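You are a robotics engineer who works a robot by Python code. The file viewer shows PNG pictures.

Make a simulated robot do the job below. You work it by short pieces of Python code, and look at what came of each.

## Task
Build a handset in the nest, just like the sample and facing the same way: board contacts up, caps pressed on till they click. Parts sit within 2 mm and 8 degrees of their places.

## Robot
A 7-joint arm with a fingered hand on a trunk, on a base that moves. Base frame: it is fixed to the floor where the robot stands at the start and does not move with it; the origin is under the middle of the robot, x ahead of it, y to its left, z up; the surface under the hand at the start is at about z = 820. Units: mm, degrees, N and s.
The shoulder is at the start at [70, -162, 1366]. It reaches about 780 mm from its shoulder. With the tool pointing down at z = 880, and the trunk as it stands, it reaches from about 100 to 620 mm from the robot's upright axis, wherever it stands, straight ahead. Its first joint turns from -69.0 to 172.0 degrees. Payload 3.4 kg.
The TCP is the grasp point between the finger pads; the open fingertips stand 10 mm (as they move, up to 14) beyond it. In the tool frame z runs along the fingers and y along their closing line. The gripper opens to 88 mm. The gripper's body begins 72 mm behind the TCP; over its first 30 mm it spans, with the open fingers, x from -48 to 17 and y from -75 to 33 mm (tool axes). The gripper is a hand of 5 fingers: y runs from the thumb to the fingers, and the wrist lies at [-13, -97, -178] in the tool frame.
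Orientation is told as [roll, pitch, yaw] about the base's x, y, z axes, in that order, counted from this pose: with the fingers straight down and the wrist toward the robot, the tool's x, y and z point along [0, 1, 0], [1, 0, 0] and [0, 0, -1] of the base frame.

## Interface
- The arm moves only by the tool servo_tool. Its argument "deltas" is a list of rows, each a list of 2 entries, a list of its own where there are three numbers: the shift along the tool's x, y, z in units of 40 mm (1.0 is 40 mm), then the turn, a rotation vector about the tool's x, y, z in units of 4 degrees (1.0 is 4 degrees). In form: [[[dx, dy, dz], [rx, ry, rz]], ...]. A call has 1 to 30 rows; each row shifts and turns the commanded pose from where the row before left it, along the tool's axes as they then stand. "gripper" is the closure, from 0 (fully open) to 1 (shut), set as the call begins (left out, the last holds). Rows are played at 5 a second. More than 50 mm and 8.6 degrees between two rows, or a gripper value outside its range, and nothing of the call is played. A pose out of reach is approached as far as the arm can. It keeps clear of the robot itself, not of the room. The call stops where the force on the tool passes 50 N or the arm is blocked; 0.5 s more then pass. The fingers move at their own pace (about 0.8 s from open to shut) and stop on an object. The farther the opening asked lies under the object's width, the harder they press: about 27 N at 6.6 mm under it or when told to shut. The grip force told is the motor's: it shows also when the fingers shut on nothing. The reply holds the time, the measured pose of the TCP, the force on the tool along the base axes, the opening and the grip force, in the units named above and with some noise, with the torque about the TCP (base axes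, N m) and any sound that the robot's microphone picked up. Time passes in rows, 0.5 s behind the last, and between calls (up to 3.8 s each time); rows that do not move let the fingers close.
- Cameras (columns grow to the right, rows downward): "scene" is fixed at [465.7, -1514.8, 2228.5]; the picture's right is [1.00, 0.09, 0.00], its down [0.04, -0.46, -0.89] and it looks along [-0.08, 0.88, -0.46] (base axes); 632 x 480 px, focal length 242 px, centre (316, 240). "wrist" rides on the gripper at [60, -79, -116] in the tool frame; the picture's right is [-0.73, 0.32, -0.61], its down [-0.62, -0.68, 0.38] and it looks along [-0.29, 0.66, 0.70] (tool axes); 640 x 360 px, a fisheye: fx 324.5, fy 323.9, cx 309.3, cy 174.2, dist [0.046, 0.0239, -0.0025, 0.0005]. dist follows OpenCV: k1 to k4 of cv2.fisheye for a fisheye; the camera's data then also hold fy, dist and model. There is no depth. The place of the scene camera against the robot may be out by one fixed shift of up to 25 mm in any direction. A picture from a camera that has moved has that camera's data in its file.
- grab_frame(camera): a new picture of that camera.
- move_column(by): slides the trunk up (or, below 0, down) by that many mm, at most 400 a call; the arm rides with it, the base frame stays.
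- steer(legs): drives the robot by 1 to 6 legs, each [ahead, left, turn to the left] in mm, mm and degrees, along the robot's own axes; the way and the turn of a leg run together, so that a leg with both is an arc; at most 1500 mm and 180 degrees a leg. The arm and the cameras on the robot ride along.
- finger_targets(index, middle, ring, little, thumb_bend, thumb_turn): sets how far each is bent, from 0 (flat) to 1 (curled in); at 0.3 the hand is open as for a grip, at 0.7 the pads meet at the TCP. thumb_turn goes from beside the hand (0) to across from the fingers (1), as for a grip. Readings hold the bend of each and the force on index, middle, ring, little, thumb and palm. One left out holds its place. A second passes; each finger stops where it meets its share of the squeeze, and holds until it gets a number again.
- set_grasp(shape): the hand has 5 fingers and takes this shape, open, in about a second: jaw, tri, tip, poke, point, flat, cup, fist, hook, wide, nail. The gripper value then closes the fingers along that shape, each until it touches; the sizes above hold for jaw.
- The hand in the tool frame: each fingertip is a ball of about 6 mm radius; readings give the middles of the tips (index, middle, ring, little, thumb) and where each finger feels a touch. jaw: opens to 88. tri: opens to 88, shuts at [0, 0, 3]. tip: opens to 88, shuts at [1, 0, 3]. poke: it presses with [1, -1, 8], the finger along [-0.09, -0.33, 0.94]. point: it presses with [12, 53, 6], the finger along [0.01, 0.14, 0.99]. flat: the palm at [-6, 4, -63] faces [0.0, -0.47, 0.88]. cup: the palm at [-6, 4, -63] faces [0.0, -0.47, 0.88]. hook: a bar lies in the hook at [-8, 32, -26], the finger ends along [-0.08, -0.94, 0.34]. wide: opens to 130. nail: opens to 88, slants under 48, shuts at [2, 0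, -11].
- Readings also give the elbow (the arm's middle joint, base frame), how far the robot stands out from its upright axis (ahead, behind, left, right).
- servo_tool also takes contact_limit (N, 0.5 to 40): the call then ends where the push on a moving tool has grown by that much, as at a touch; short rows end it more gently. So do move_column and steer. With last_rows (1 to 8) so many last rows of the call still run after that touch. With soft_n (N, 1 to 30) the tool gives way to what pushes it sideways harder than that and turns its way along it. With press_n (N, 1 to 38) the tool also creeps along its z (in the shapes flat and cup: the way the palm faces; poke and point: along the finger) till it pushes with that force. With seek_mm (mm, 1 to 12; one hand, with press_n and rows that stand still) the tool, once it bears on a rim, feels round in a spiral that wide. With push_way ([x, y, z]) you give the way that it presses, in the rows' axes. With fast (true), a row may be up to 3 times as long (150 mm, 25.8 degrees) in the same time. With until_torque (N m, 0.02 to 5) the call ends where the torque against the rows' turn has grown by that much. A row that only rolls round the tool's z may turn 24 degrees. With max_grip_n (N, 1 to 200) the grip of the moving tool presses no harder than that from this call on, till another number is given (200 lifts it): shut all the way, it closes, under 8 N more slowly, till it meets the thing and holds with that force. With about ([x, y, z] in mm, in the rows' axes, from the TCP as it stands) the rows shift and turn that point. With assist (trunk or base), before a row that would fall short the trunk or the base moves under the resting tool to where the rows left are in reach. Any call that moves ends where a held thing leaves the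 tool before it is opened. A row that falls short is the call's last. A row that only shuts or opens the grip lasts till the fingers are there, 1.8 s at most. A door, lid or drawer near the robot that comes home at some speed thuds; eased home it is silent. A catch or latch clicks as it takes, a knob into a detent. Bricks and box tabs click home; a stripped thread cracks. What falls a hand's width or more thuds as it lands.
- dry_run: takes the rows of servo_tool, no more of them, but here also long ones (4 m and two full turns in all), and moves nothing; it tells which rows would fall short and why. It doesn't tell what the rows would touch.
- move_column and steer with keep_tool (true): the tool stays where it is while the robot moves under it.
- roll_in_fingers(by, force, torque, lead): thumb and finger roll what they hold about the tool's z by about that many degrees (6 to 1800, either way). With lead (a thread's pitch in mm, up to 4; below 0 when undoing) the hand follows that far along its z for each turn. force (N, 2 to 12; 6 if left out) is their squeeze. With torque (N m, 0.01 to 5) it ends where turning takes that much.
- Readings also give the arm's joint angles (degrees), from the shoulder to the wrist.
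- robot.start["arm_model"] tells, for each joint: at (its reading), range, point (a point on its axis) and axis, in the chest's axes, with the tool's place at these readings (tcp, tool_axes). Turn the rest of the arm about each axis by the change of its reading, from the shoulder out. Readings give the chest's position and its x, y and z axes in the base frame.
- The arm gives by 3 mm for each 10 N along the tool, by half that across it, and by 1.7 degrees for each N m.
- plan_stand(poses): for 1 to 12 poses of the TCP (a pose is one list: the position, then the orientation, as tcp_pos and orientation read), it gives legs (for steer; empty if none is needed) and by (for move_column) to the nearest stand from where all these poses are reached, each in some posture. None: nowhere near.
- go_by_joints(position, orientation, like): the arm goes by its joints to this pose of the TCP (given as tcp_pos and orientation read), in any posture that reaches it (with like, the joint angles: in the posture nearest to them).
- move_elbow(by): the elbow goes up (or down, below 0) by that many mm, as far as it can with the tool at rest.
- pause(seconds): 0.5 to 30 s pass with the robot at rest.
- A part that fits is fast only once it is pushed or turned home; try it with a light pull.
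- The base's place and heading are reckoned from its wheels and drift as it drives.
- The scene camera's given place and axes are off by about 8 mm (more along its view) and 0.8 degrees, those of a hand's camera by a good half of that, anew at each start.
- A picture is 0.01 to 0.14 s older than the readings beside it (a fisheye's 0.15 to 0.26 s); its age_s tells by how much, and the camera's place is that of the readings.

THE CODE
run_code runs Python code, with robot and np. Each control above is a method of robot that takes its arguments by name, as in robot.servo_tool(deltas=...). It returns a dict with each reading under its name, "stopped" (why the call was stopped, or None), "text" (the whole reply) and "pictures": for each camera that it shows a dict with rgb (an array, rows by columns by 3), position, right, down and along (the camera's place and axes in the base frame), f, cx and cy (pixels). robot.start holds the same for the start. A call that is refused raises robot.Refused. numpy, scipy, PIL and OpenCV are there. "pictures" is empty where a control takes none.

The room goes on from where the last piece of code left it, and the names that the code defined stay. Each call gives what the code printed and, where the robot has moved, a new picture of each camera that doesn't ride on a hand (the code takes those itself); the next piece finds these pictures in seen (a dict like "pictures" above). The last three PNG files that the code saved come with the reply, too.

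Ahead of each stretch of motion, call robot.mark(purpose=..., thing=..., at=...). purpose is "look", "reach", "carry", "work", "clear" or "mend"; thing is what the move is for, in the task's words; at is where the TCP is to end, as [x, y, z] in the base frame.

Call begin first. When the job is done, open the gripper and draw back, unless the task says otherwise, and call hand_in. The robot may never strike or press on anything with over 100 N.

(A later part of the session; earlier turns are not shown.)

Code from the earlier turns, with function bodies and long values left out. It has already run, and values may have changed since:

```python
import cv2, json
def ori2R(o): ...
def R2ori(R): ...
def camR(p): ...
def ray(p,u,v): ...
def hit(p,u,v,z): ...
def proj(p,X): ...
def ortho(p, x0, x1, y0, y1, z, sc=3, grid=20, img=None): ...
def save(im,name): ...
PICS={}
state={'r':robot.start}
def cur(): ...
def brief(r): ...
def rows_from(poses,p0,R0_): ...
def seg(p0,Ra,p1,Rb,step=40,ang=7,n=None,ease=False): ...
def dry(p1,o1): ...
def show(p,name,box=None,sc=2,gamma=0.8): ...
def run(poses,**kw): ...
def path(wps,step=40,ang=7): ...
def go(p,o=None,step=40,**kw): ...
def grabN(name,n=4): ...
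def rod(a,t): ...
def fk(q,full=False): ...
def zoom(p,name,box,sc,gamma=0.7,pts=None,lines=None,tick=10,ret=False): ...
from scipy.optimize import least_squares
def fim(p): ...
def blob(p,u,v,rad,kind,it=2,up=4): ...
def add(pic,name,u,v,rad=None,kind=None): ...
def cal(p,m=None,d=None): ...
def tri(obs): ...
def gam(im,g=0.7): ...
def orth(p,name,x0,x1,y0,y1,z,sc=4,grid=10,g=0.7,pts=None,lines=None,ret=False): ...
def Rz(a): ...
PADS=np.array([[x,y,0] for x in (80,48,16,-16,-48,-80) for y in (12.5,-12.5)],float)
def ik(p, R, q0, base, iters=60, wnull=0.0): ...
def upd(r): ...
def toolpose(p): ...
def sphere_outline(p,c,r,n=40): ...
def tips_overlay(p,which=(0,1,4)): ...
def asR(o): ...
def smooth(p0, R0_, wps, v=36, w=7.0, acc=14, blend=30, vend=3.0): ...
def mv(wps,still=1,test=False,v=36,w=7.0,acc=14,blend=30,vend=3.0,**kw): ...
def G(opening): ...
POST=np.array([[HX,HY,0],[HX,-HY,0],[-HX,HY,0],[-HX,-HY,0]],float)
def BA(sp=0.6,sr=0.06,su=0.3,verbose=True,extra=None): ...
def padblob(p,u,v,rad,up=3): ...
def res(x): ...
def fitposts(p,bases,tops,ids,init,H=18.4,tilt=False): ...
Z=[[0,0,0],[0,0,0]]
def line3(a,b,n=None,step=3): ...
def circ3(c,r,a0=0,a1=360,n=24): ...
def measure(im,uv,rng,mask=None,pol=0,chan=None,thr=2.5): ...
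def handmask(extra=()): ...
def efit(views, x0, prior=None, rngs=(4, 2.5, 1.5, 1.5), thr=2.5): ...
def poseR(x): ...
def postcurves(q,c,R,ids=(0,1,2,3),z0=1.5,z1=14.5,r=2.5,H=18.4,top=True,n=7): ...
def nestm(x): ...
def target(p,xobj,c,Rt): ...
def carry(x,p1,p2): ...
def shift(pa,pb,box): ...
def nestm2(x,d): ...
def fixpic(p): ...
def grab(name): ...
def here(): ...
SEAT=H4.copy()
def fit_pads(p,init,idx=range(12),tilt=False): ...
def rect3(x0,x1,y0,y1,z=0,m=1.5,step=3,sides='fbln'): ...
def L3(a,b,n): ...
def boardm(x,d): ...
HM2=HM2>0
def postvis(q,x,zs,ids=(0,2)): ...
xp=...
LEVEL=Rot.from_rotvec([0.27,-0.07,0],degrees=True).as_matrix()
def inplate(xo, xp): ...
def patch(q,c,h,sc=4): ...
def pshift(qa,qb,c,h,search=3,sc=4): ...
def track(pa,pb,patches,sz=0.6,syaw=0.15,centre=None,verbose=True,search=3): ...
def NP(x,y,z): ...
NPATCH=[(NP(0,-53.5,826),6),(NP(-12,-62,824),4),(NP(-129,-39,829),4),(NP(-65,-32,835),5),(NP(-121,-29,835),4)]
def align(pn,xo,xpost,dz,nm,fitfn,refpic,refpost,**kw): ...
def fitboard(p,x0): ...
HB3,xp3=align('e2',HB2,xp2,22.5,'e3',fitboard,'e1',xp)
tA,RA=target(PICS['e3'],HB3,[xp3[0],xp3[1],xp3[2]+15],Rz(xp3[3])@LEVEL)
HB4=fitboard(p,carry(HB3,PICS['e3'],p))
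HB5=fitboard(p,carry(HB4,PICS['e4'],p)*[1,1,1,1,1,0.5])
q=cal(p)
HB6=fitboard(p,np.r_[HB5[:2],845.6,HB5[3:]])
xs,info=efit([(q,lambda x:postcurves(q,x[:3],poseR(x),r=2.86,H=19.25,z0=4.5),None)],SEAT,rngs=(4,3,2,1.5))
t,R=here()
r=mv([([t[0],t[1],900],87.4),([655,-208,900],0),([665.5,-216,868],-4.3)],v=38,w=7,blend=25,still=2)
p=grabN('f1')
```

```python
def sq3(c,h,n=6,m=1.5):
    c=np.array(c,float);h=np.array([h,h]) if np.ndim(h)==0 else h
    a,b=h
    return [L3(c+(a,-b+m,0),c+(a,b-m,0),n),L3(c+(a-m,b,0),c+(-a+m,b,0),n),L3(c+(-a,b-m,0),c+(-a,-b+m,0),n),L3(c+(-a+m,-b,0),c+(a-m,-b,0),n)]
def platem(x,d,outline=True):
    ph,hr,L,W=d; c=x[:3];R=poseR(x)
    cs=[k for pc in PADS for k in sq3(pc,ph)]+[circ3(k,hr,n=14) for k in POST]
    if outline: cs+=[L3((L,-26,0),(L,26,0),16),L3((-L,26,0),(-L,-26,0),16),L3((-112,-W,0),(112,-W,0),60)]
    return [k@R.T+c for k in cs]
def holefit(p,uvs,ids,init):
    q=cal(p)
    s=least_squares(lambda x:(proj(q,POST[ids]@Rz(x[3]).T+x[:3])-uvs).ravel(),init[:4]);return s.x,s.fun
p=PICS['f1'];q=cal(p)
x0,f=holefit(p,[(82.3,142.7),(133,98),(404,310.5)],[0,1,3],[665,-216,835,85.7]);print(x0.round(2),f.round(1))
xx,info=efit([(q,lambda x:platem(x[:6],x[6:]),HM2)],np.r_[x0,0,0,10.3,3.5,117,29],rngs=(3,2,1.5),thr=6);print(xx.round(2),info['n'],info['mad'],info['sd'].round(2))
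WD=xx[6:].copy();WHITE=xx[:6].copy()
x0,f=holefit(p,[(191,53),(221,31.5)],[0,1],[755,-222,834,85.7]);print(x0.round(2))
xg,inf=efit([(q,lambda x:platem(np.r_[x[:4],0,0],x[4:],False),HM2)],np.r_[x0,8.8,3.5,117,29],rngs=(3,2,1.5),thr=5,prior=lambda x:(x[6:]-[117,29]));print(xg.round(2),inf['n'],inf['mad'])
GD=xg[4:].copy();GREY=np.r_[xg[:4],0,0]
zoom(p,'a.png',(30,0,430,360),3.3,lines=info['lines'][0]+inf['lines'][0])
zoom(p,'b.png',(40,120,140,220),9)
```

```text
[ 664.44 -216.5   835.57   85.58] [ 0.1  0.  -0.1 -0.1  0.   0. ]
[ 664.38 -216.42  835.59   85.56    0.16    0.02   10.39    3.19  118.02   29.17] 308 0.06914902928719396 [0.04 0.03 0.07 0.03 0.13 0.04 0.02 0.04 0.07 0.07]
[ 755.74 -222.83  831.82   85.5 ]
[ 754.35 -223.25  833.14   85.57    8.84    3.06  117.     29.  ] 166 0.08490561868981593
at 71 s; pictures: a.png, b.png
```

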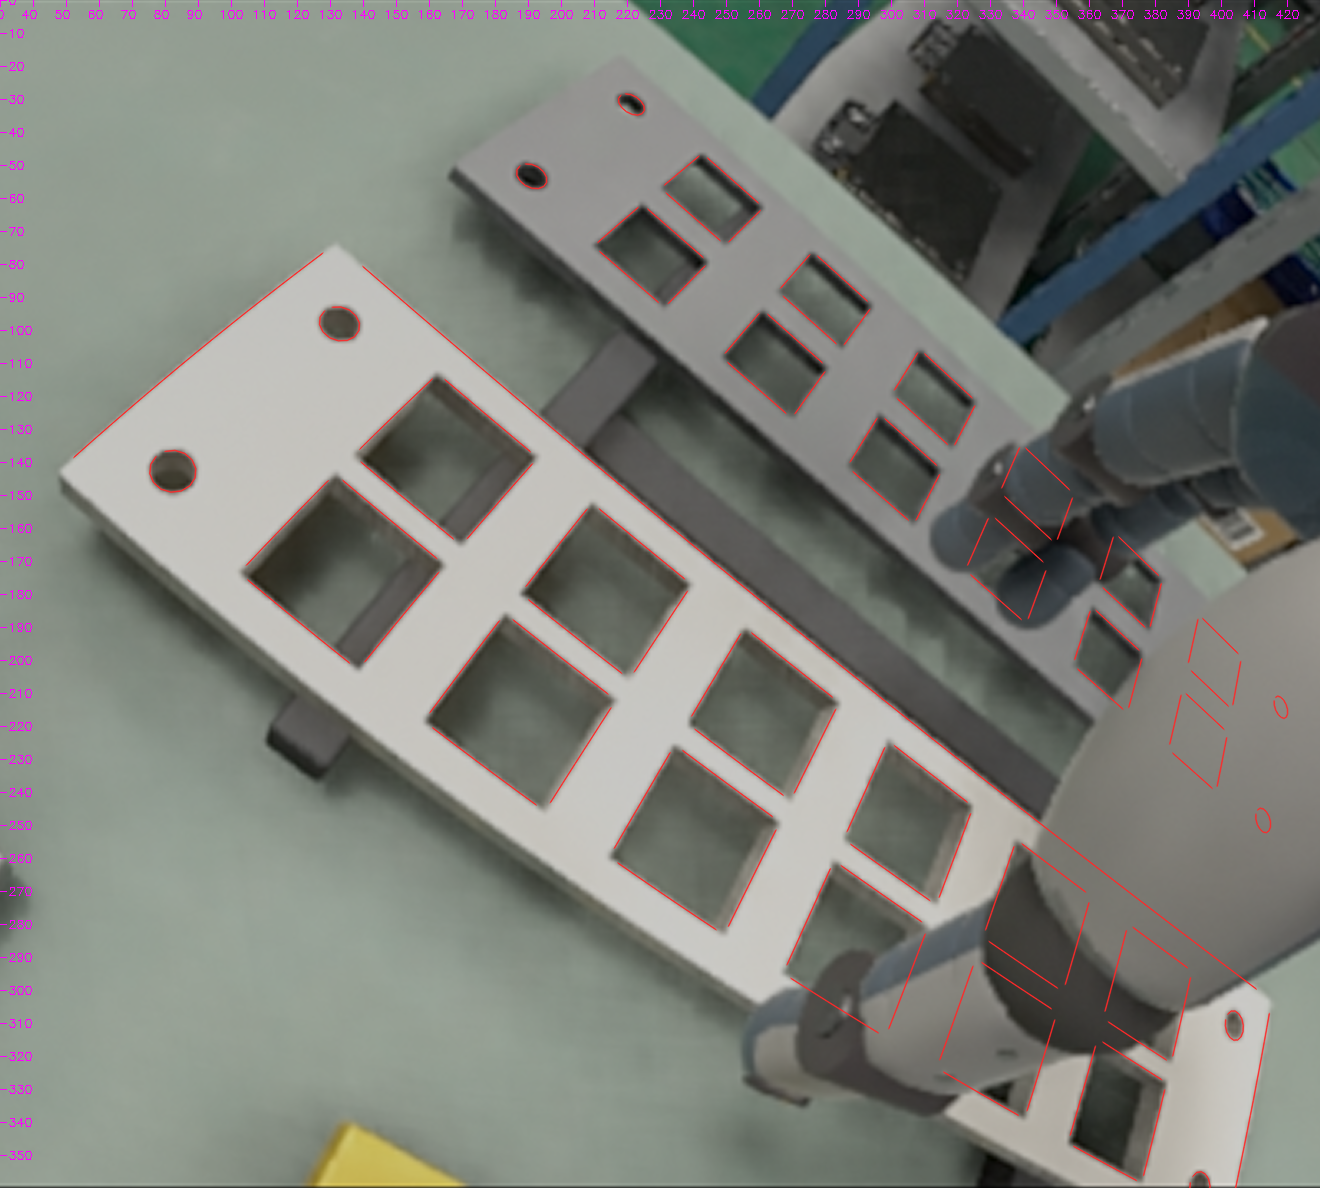

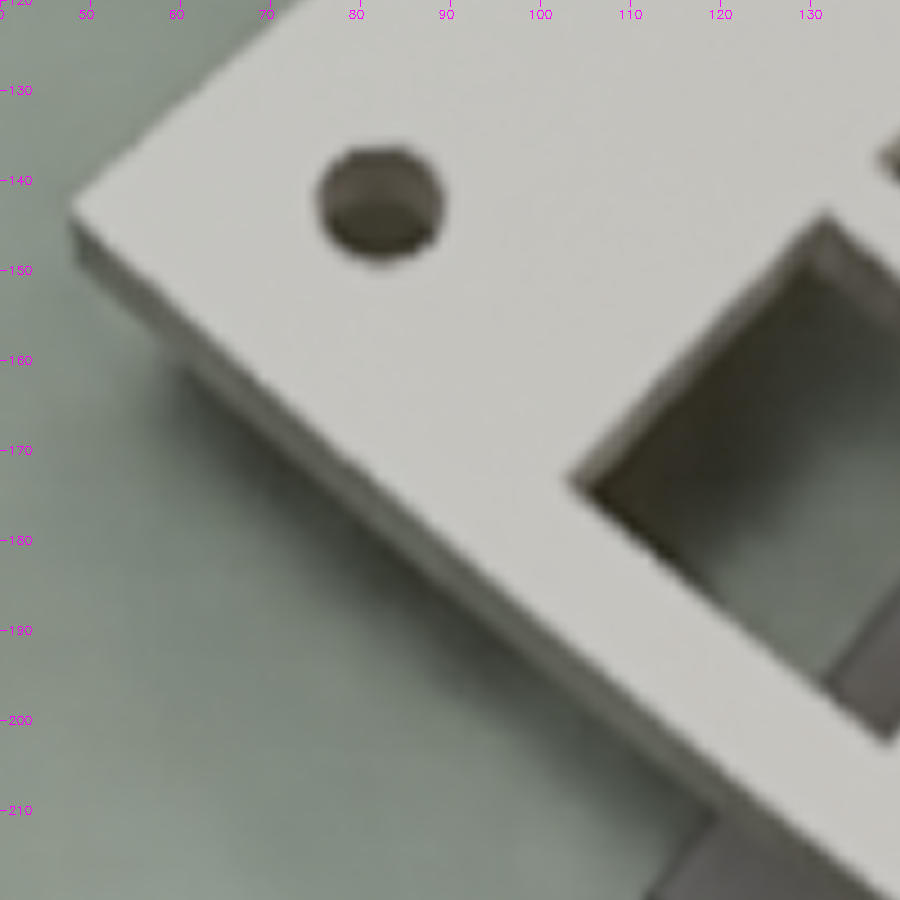

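```python
def fitplate(p,x0,D,thr=6,outline=True):
    x,info=efit([(cal(p),lambda x:platem(x,D,outline),HM2)],x0,rngs=(5,3,2,1.5),thr=thr);print('mad',round(info['mad'],2),info['n']);return x
yaw=WHITE[3]-90; c=WHITE[:3]+Rz(yaw)@[0.5,0,0]
robot.mark(purpose='reach',thing='white key frame',at=[float(c[0]),float(c[1]),835.6])
r=mv([([c[0],c[1],835.6],yaw)],v=14,acc=7,vend=2,still=1)
print(r['fingertips'],r.get('touch'))
p=grabN('f2',3); xx=fitplate(p,WHITE,WD); t,R=toolpose(p); it=R.T@(xx[:3]-t); print(xx.round(2),'in tool',it.round(2))
if abs(it[2]-0.5)<1.2 and abs(it[1])<3:
    r=upd(robot.servo_tool(deltas=[Z]*3,gripper=1.0,max_grip_n=16)); print(r['fingertips'],r.get('touch'),r['finger forces'])
    p=grabN('f3',3); HW=fitplate(p,xx,WD); t,R=toolpose(p); print(HW.round(2),'in tool',(R.T@(HW[:3]-t)).round(2))
show(p,'a.png')
```

```text
t 72.4 stop None tcp [665.1, -217.2, 835.8] ori [0.0, -0.2, -4.5] F [0.7, -0.2, -0.1] T [0.02, 0.01, 0.0] open 71.3 gf 0.1
  cam-tcp [ 665.1 -217.2  835.8] [ 0.1  -0.26 -4.62] q [66.3, 95.8, -108.8, 83.5, 46.6, -24.8, 77.0]
[[7.0, 41.4, 4.0], [-7.7, 41.0, 3.3], [-20.3, -5.1, -46.8], [-30.2, -7.1, -51.5], [1.0, -42.0, 2.7]] None
mad 0.1 298
[ 664.89 -216.74  836.68   85.42    0.18    0.01] in tool [ 0.44 -0.24 -0.88]
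at 72 s; pictures: scene, a.png
```

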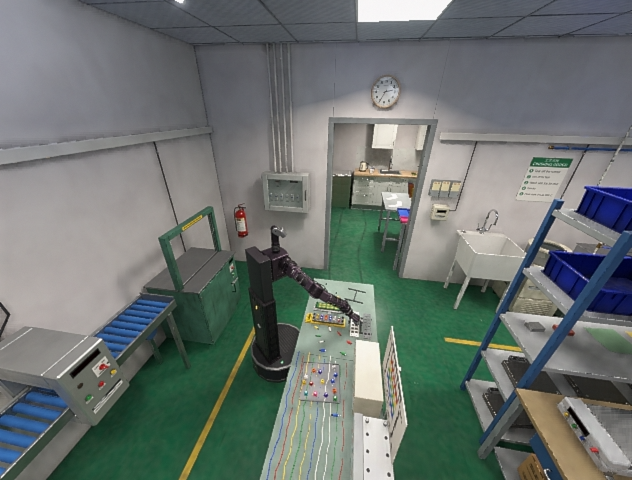

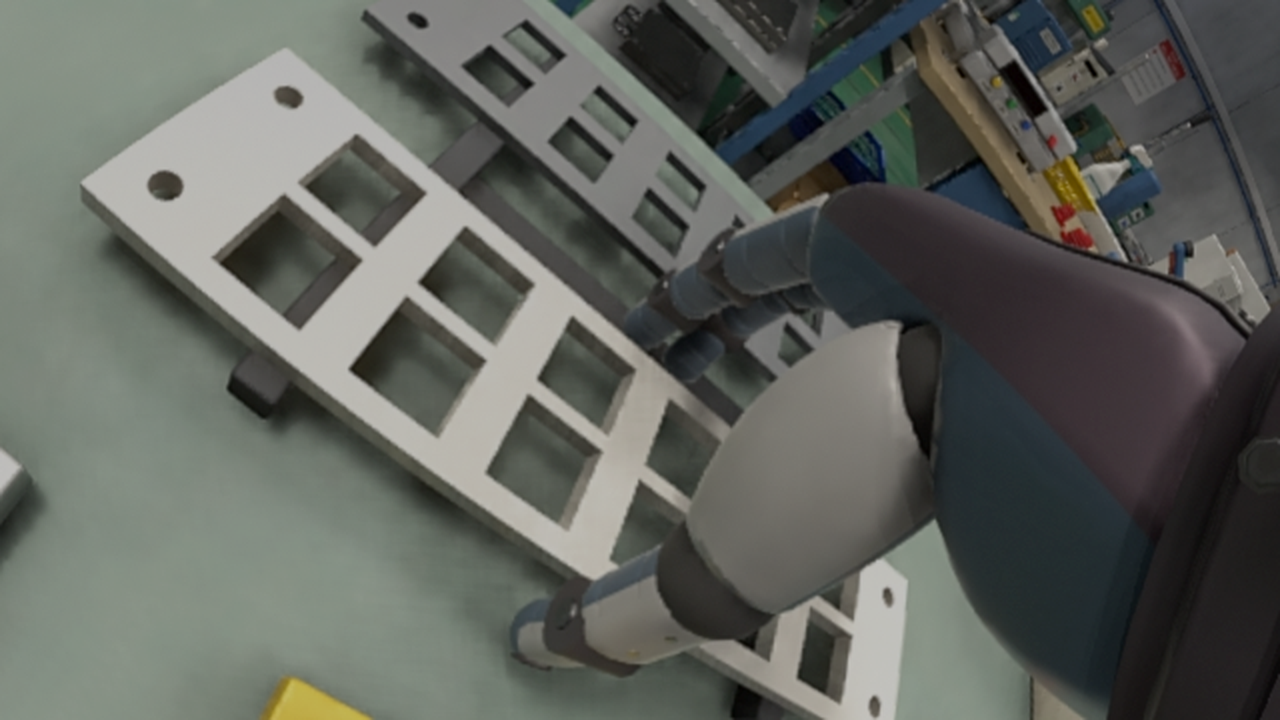

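```python
r=upd(robot.servo_tool(deltas=[Z]*3,gripper=1.0,max_grip_n=16)); print(r['fingertips'],r.get('touch'),r['finger forces'])
p=grabN('f3',3); HW=fitplate(p,xx,WD); t,R=toolpose(p); print(HW.round(2),'in tool',(R.T@(HW[:3]-t)).round(2))
assert min(r['finger forces'][0],r['finger forces'][1],r['finger forces'][4])>3
tA,RA=target(PICS['f3'],HW,[475.6,-71.5,884],Rz(176.6)@LEVEL); print(tA,R2ori(RA))
t,R=here()
robot.mark(purpose='carry',thing='white key frame',at=list(map(float,tA)))
r=mv([([t[0],t[1],905],-4.6),([490,-82,908],82),(tA,RA)],v=36,w=6.5,blend=20,still=2)
print(r.get('touch'),r['finger forces'])
p=grabN('g1',8);q=cal(p)
HW1=fitplate(p,carry(HW,PICS['f3'],p),WD);print(HW1.round(2))
d=track(PICS['e1'],p,NPATCH,sz=1.0,syaw=0.25); xq=xp+d; print(xq.round(2)); print(inplate(HW1,xq))
L=[proj(q,k) for k in postcurves(q,xq[:3],poseR(np.r_[xq,0.27,-0.07]),r=2.86,H=19.25,z0=3.5)]
zoom(p,'a.png',(0,0,480,360),2.8,gamma=0.55,lines=L)
```

```text
t 74.2 stop None tcp [665.2, -217.3, 835.7] ori [0.0, -0.2, -4.5] F [1.0, -0.3, 0.3] T [-0.01, -0.03, -0.03] open 52.1 gf 15.9
[[7.5, 31.8, 3.8], [-6.5, 31.8, 2.4], [-21.3, -5.2, -49.4], [-30.4, -5.9, -54.5], [-0.6, -32.7, 2.9]] [[7.1, 28.8, 3.2], [-6.7, 27.7, 3.1], None, None, [-0.5, -29.6, 2.9]] [6.8, 8.1, 0.0, 0.1, 14.9, 0.0]
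mad 0.09 297
[ 664.71 -216.94  837.12   84.94    0.13    0.02] in tool [ 0.33 -0.51 -1.42]
[475.94764657 -71.00526897 882.58316448] [ 0.18562562 -0.110793   87.02144755]
t 78.5 stop None tcp [475.9, -71.5, 882.0] ori [0.3, 0.0, 87.1] F [0.4, -0.6, -0.5] T [-0.04, 0.01, -0.04] open 51.0 gf 16.1
  cam-tcp [475.9 -71.5 882. ] [ 0.25  0.01 87.05] q [74.6, 108.1, -106.5, 115.0, 117.6, -33.6, -60.2]
[[6.9, 27.9, 2.9], [-6.5, 28.1, 2.6], None, None, [0.0, -29.9, 4.1]] [6.8, 8.1, 0.0, 0.0, 14.8, 0.0]
mad 0.13 296
[475.61 -72.27 881.27 176.73   0.78   0.53]
[([0.02, -0.99], 0.86), ([-0.05, -0.97], 0.95), ([0.06, -0.29], 0.86), ([0.42, -0.59], 0.75), ([0.1, -0.52], 0.75)]
track [ 0.27 -1.02  0.09 -0.28] [ 0.02  0.    0.05  0.04  0.02 -0.07 -0.3  -0.08  0.03  0.13]
[476.12 -72.4  844.68 176.42]
[[-0.42 -0.49 35.85]
 [-0.61 -0.49 35.36]
 [-0.43  0.69 37.82]
 [-0.62  0.69 37.33]]
at 79 s; pictures: scene, a.png
```

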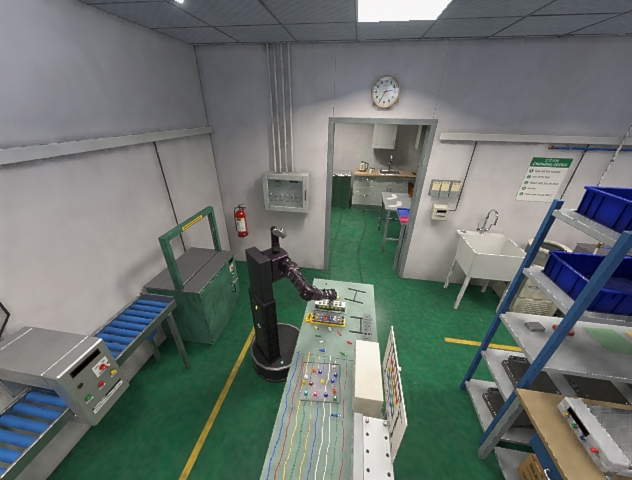

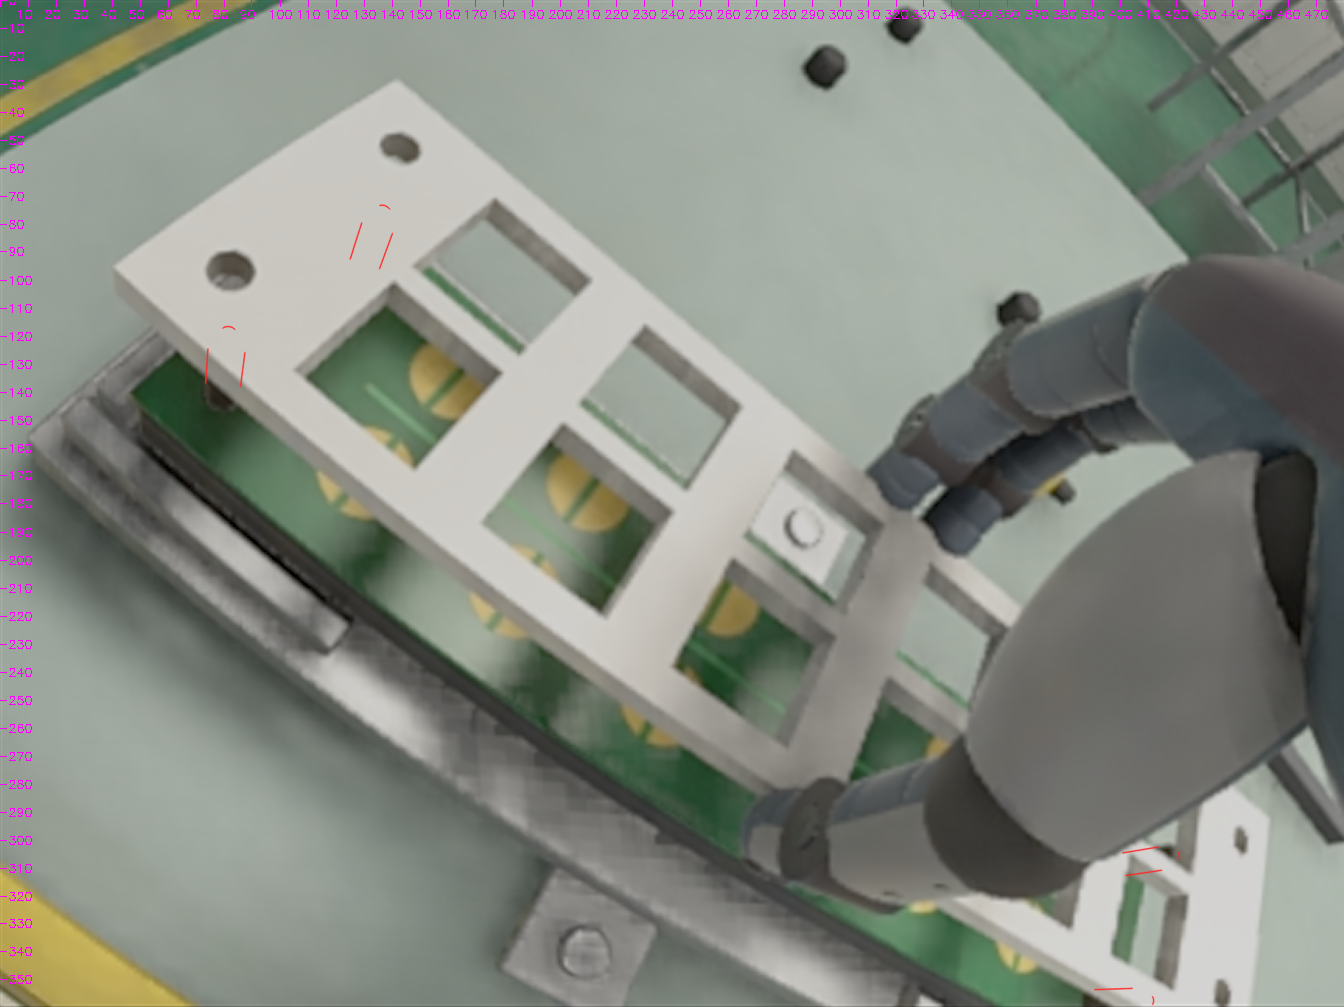

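```python
fw=lambda p,x0:fitplate(p,x0,WD)
robot.mark(purpose='carry',thing='white key frame',at=[476,-71.5,851])
HW2,xq2=align('g1',HW1,xq,26.8,'g2',fw,'g1',xq)
zoom(PICS['g2'],'a.png',(0,0,480,360),2.8,gamma=0.55)
```

```text
t 80.0 stop None tcp [476.4, -71.1, 870.7] ori [1.0, -0.5, 86.6] F [-0.2, 0.6, -0.9] T [0.01, 0.02, 0.0] open 51.0 gf 16.4
  cam-tcp [476.4 -71.1 870.7] [ 1.   -0.51 86.58] q [75.1, 107.1, -108.9, 113.4, 120.1, -32.3, -62.7]
mad 0.13 296
[([-1.1, 0.43], 0.88), ([-0.99, 0.47], 0.95), ([-0.01, 0.02], 0.92), ([-0.71, 0.14], 0.8), ([-0.34, 0.03], 0.87)]
track [-0.77  0.59 -1.1   0.09] [ 0.01 -0.   -0.   -0.01 -0.19  0.05  0.03 -0.01  0.08 -0.03]
held [476.07 -71.84 869.94 176.26   0.28  -0.18] posts [475.36 -71.82 843.58 176.5 ]
[[ 0.64  0.48 26.79]
 [ 0.8   0.48 26.62]
 [ 0.64 -0.44 26.12]
 [ 0.79 -0.44 25.94]]
at 80 s; pictures: scene, a.png
```

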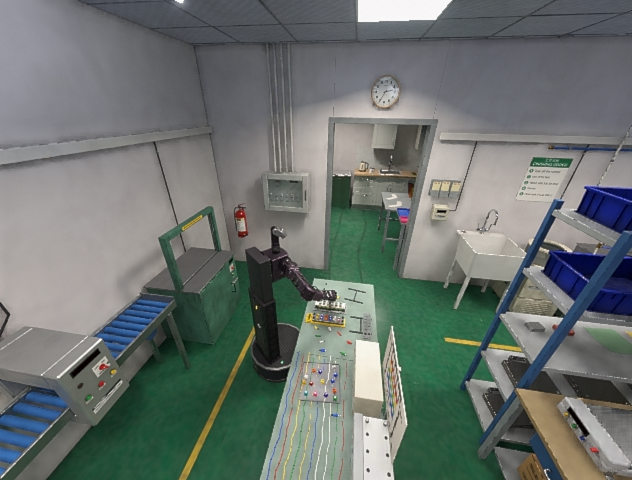

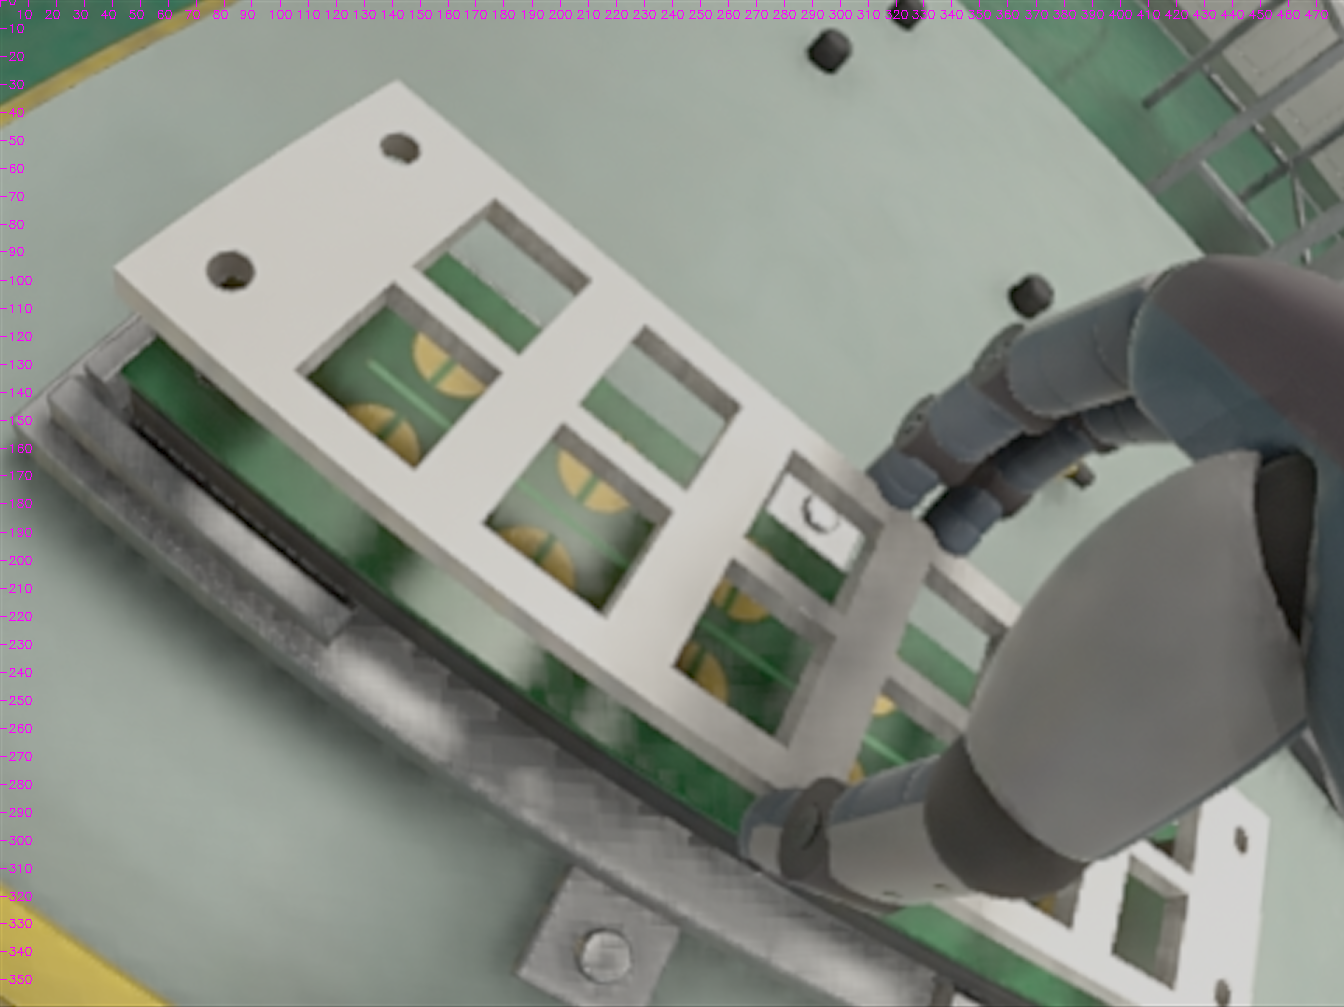

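```python
tA,RA=target(PICS['g2'],HW2,[xq2[0]+0.4,xq2[1],xq2[2]+16.5],Rz(xq2[3]-0.05)@LEVEL)
r=mv([(tA,RA)],v=3,acc=3,vend=2,still=1,contact_limit=4)
p=grabN('g3',4)
HW3=fw(p,carry(HW2,PICS['g2'],p));print(HW3.round(2))
zoom(p,'a.png',(0,0,480,360),2.8,gamma=0.55)
```

```text
t 81.2 stop None tcp [476.0, -70.1, 861.7] ori [0.6, -0.7, 87.1] F [0.1, 0.6, -0.2] T [-0.02, -0.01, -0.05] open 51.0 gf 16.1
  cam-tcp [476.  -70.1 861.7] [ 0.63 -0.58 87.07] q [75.5, 106.1, -111.3, 112.5, 121.4, -30.4, -65.5]
mad 0.12 297
[475.67 -70.86 860.9  177.03   0.13   2.71]
at 81 s; pictures: scene, a.png
```

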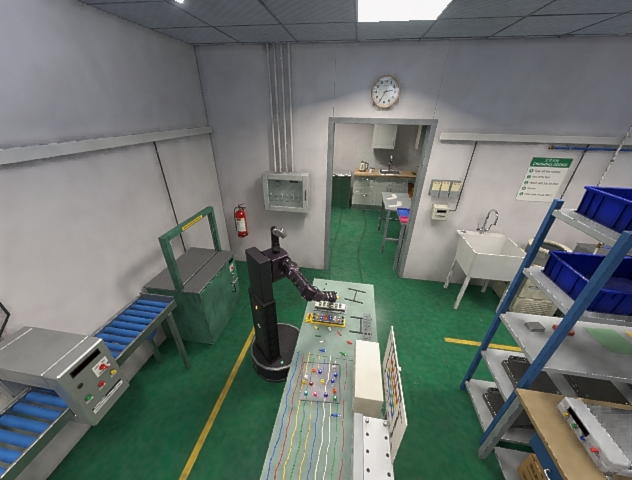

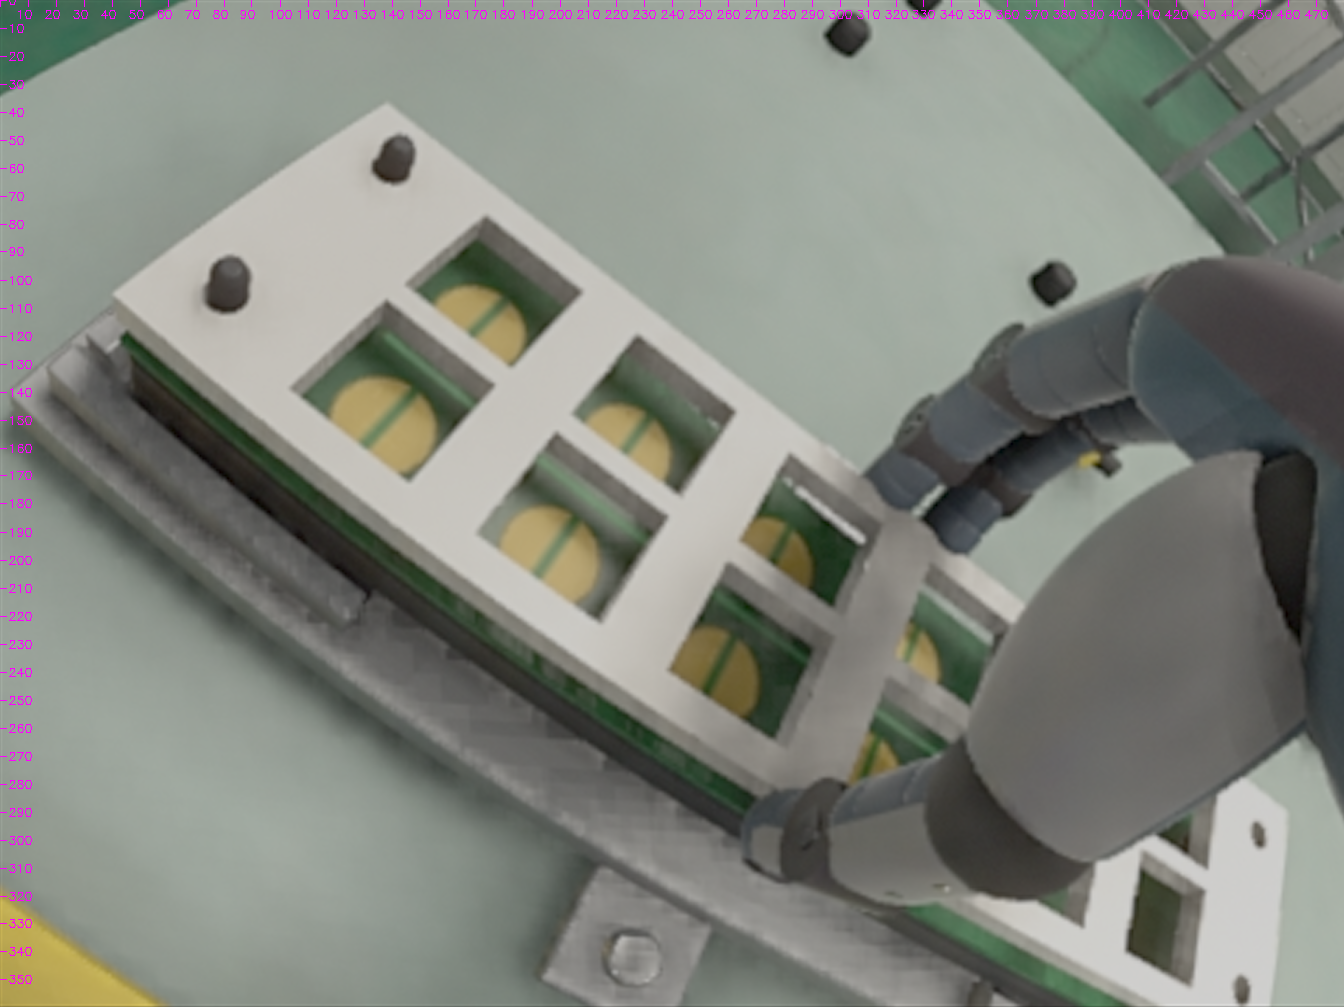

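```python
q=cal(p)
xq3=xq+track(PICS['g1'],p,NPATCH,sz=1.0,syaw=0.25);print(xq3.round(2));print(inplate(HW3,xq3))
# board pads seen through the pockets
def padvis(x):
    out=[]
    for i in range(8):
        k=circ3(PADS[i],8.28,n=30)@poseR(np.r_[x[:4],0.27,-0.07]).T+x[:3]
        out.append(k)
    return out
# mask: what the frame hides
def platemask(q,xo,D,T):
    m=np.zeros((360*4,640*4),np.uint8);R=poseR(xo)
    def poly(cs,dz): return (proj(q,np.concatenate(cs)@R.T+xo[:3]+R[:,2]*dz)*4).astype(np.int32)
    for dz in (0,-T):
        mm=np.zeros_like(m); cv2.fillPoly(mm,[poly(sq3((0,0,0),(D[2],D[3]),n=30,m=0),dz)],1)
        for pc in PADS: cv2.fillPoly(mm,[poly(sq3(pc,D[0],n=5,m=0),dz)],0)
        m|=mm
    return cv2.dilate(m[::4,::4],np.ones((5,5),np.uint8))>0
M=platemask(q,HW3,WD,5.5)|HM2
xb,inf=efit([(q,padvis,M)],np.r_[xq3[:2],xq3[2]+2,xq3[3]],rngs=(3,2,1.5),thr=5);print(xb.round(2),inf['n'],inf['mad'],inf['sd'].round(2));print(inplate(HW3,xb))
zoom(p,'a.png',(380,260,480,360),10,gamma=0.8,lines=[proj(q,k) for k in postcurves(q,xq3[:3],poseR(np.r_[xq3,0.27,-0.07]),r=2.86,H=19.25,z0=3.5)])
print(state['r']['text'])
```

```text
[([0.56, 1.8], 0.83), ([0.56, 1.89], 0.94), ([1.26, 0.32], 0.9), ([0.67, 0.84], 0.74), ([0.25, 0.3], 0.79)]
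track [ 0.29  1.99 -0.96  0.61] [-0.08  0.02  0.09 -0.15 -0.15 -0.02 -0.03  0.11  0.72  0.01]
[476.42 -70.41 843.72 177.03]
[[-0.6  -0.5  12.15]
 [-0.61 -0.5  12.07]
 [-0.84 -0.47 22.29]
 [-0.85 -0.47 22.21]]
[476.38 -70.34 845.77 177.57] 88 0.23347542416515715 [0.06 0.16 0.19 0.08]
[[-0.73  0.45 10.1 ]
 [-0.39  0.45 10.02]
 [-0.98 -1.54 20.23]
 [-0.64 -1.54 20.16]]
time: 81.2
tcp_pos: [476.0, -70.1, 861.7]
orientation: [0.6, -0.7, 87.1]
force: [0.1, 0.6, -0.2]
ft_torque: [-0.02, -0.01, -0.05]
opening: 51.0
gripper_force: 16.1
shape: tri
bend: [0.46, 0.47, 1.0, 1.0, 0.48, 1.0]
finger forces: [6.9, 8.1, 0.0, 0.0, 14.8, 0.0]
fingertips: [[7.5, 31.8, 3.8], [-6.5, 31.8, 2.4], [-21.0, -3.4, -54.9], [-30.6, -4.4, -58.6], [0.8, -32.7, 2.3]]
touch: [[7.3, 27.7, 3.2], [-6.4, 28.0, 2.9], -, -, [0.2, -30.3, 2.1]]
joint angles: [75.5, 106.1, -111.3, 112.5, 121.4, -30.4, -65.5]
elbow: [336.3, -325.8, 1188.8]
joints allow a turn about the tool's z of: [10.0, -110.0]
trunk travel left (down, up): [-673.0, 267.0]
robot x, y, heading: [1.7, 1.5, 44.9]
stands out: [340.0, 261.0, 261.0, 538.0]
chest position: [2.5, -2.3, 1184.4]
chest axes: [[0.7094, 0.7048, 0.0003], [-0.7048, 0.7094, 0.0026], [0.0016, -0.002, 1.0]]
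at 81 s; pictures: a.png
```

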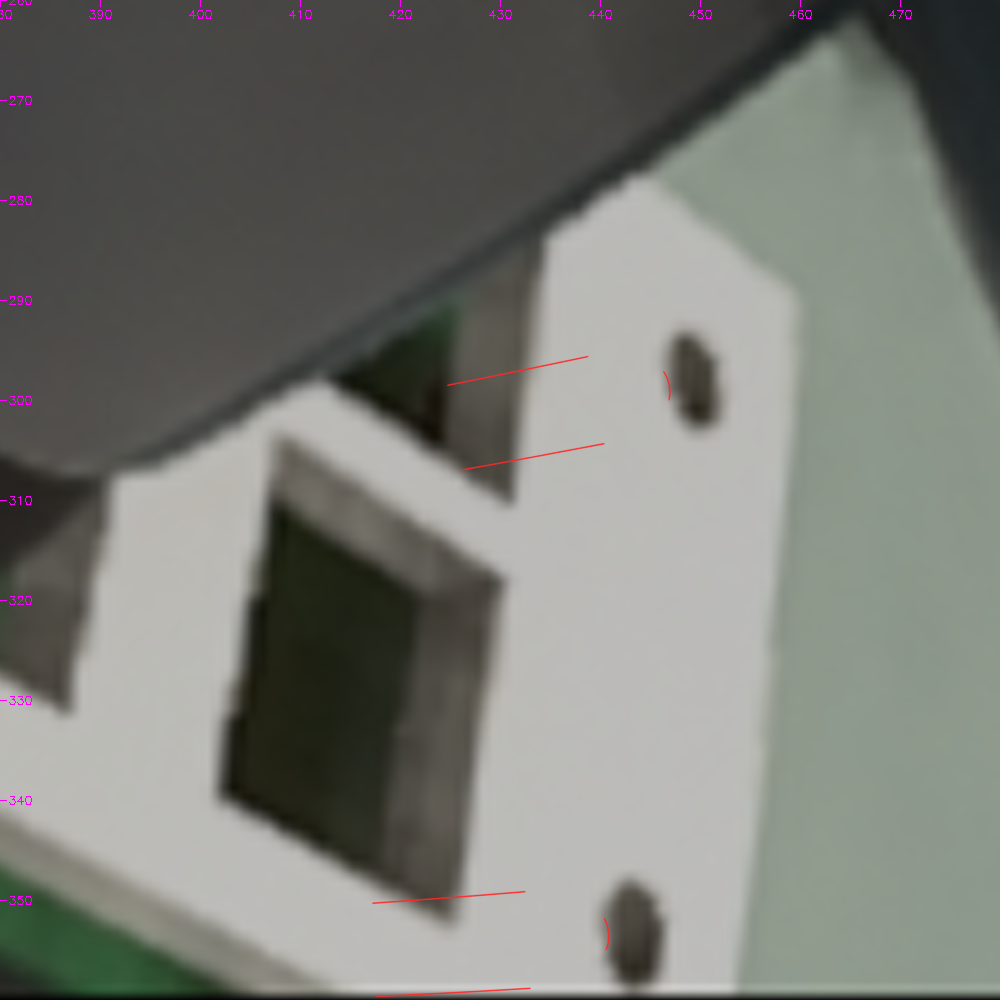

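```python
t,R=here()
R2=Rz(0.25)@R
r=mv([(t+[0.7,0.4,-1.0],R2),(t+[0.7,0.4,-9.5],R2)],v=2.5,acc=2,vend=2,blend=0.5,still=1,contact_limit=6)
print(r.get('touch'),r['finger forces'])
p=grabN('g4',4)
best=None
for ty in (0,1.5,3):
    x0=carry(HW3,PICS['g3'],p); x0[5]=ty
    x,info=efit([(cal(p),lambda x:platem(x,WD),HM2)],x0,rngs=(5,3,2,1.5),thr=6)
    if best is None or info['n']>best[1]['n']: best=(x,info)
HW4=best[0];print(HW4.round(2),best[1]['n'],best[1]['mad'])
zoom(p,'a.png',(0,0,480,360),2.8,gamma=0.55)
```

```text
t 82.7 stop None tcp [475.8, -70.4, 854.1] ori [0.5, -0.8, 87.1] F [0.2, -0.2, 1.9] T [0.08, -0.02, 0.02] open 44.8 gf 16.2
  cam-tcp [475.8 -70.4 854.1] [ 0.56 -0.77 87.11] q [75.7, 105.0, -113.3, 111.6, 122.6, -28.8, -67.2]
[[7.2, 29.7, 4.0], [-5.9, 27.7, 5.7], None, None, [-0.3, -28.7, 1.8]] [6.6, 8.5, 0.0, 0.0, 13.5, 0.0]
[475.62 -70.82 853.56 176.5   -0.02   0.04] 283 0.11530441741475567
at 83 s; pictures: scene, a.png
```

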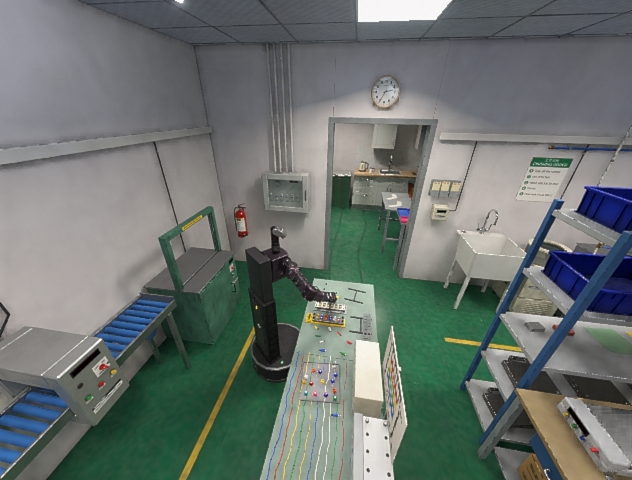

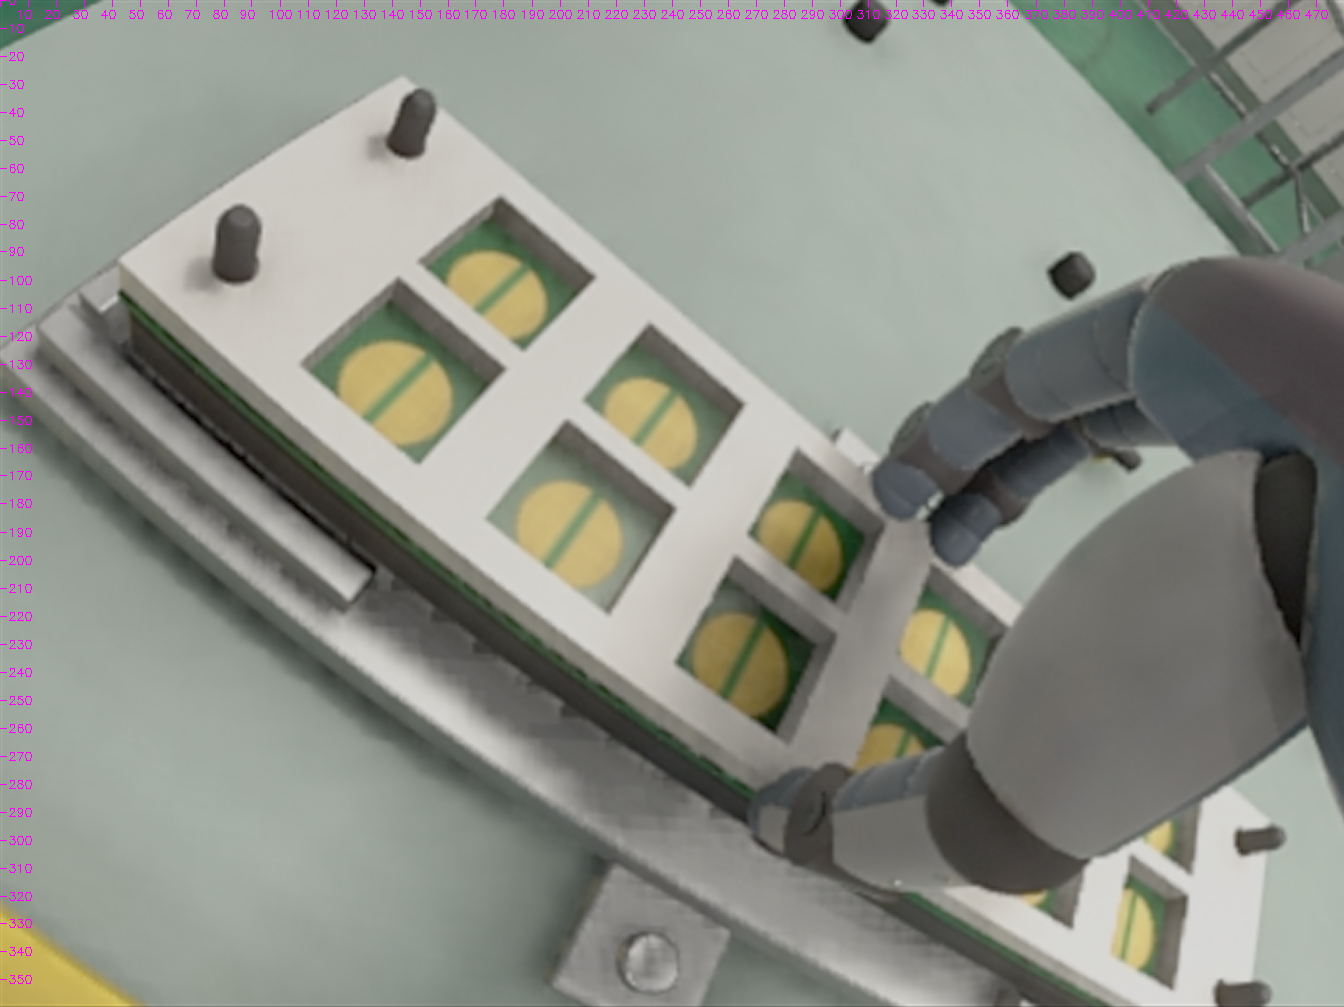

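```python
q=cal(p)
xs,info=efit([(q,lambda x:postcurves(q,x[:3],poseR(np.r_[x,0.27,-0.07]),r=2.86,H=19.25,z0=11.5,z1=15,n=4),None)],SEAT[:4],rngs=(4,3,2,1.5));print(xs.round(2),info['mad'],HW4[2]-xs[2])
M=platemask(q,HW4,WD,5.5)|HM2
xb,inf=efit([(q,padvis,M)],np.r_[xs[:2],xs[2]+2,xs[3]],rngs=(3,2,1.5),thr=5);print(xb.round(2),inf['n'],inf['mad'],inf['sd'].round(2))
for T in (5,5.5,6): print(T,(Rz(-HW4[3])@(hit(q,60,118.8,HW4[2]-T)-HW4[:3])).round(2))
zoom(p,'a.png',(30,80,130,180),10,gamma=0.6)
print(state['r']['fingertips'])
```

```text
[475.67 -71.31 845.51 176.47] 0.10108295858267832 8.057711303083465
[475.88 -71.59 847.47 176.49] 125 0.2530977032516051 [0.04 0.1  0.14 0.06]
5 [107.45  29.57  -5.  ]
5.5 [107.68  29.36  -5.5 ]
6 [107.9   29.14  -6.  ]
[[7.1, 29.0, 3.4], [-6.8, 28.6, 3.0], [-21.0, -3.4, -54.9], [-30.6, -4.4, -58.6], [0.3, -30.5, 2.1]]
at 83 s; pictures: a.png
```

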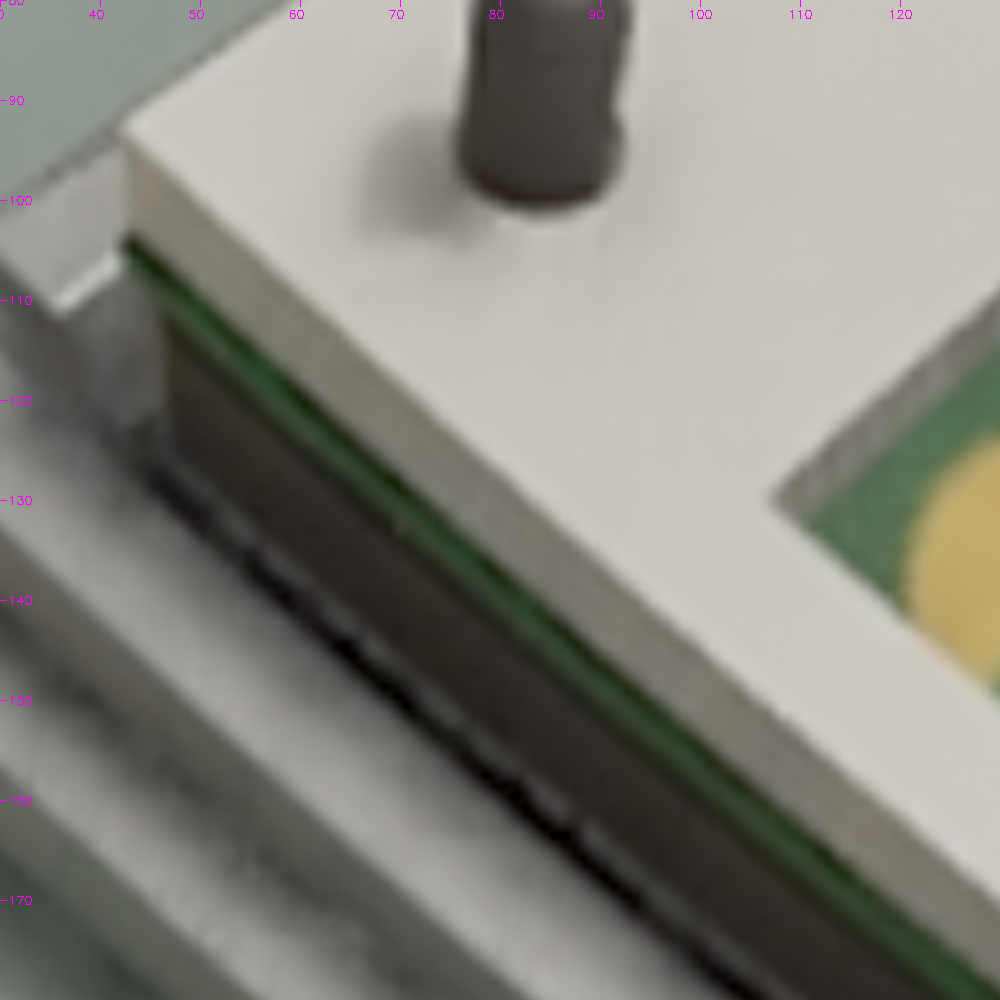

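```python
a=orth(cal(PICS['w0']),'',320,590,-820,-540,842,3.5,20,ret=True);b=orth(cal(PICS['a1']),'',320,590,-820,-640,842,3.5,20,ret=True)
save(np.hstack([a,b]),'a.png')
orth(cal(PICS['a1']),'b.png',335,600,-260,-150,866,5,10)
```

```text
at 83 s; pictures: a.png, b.png
```

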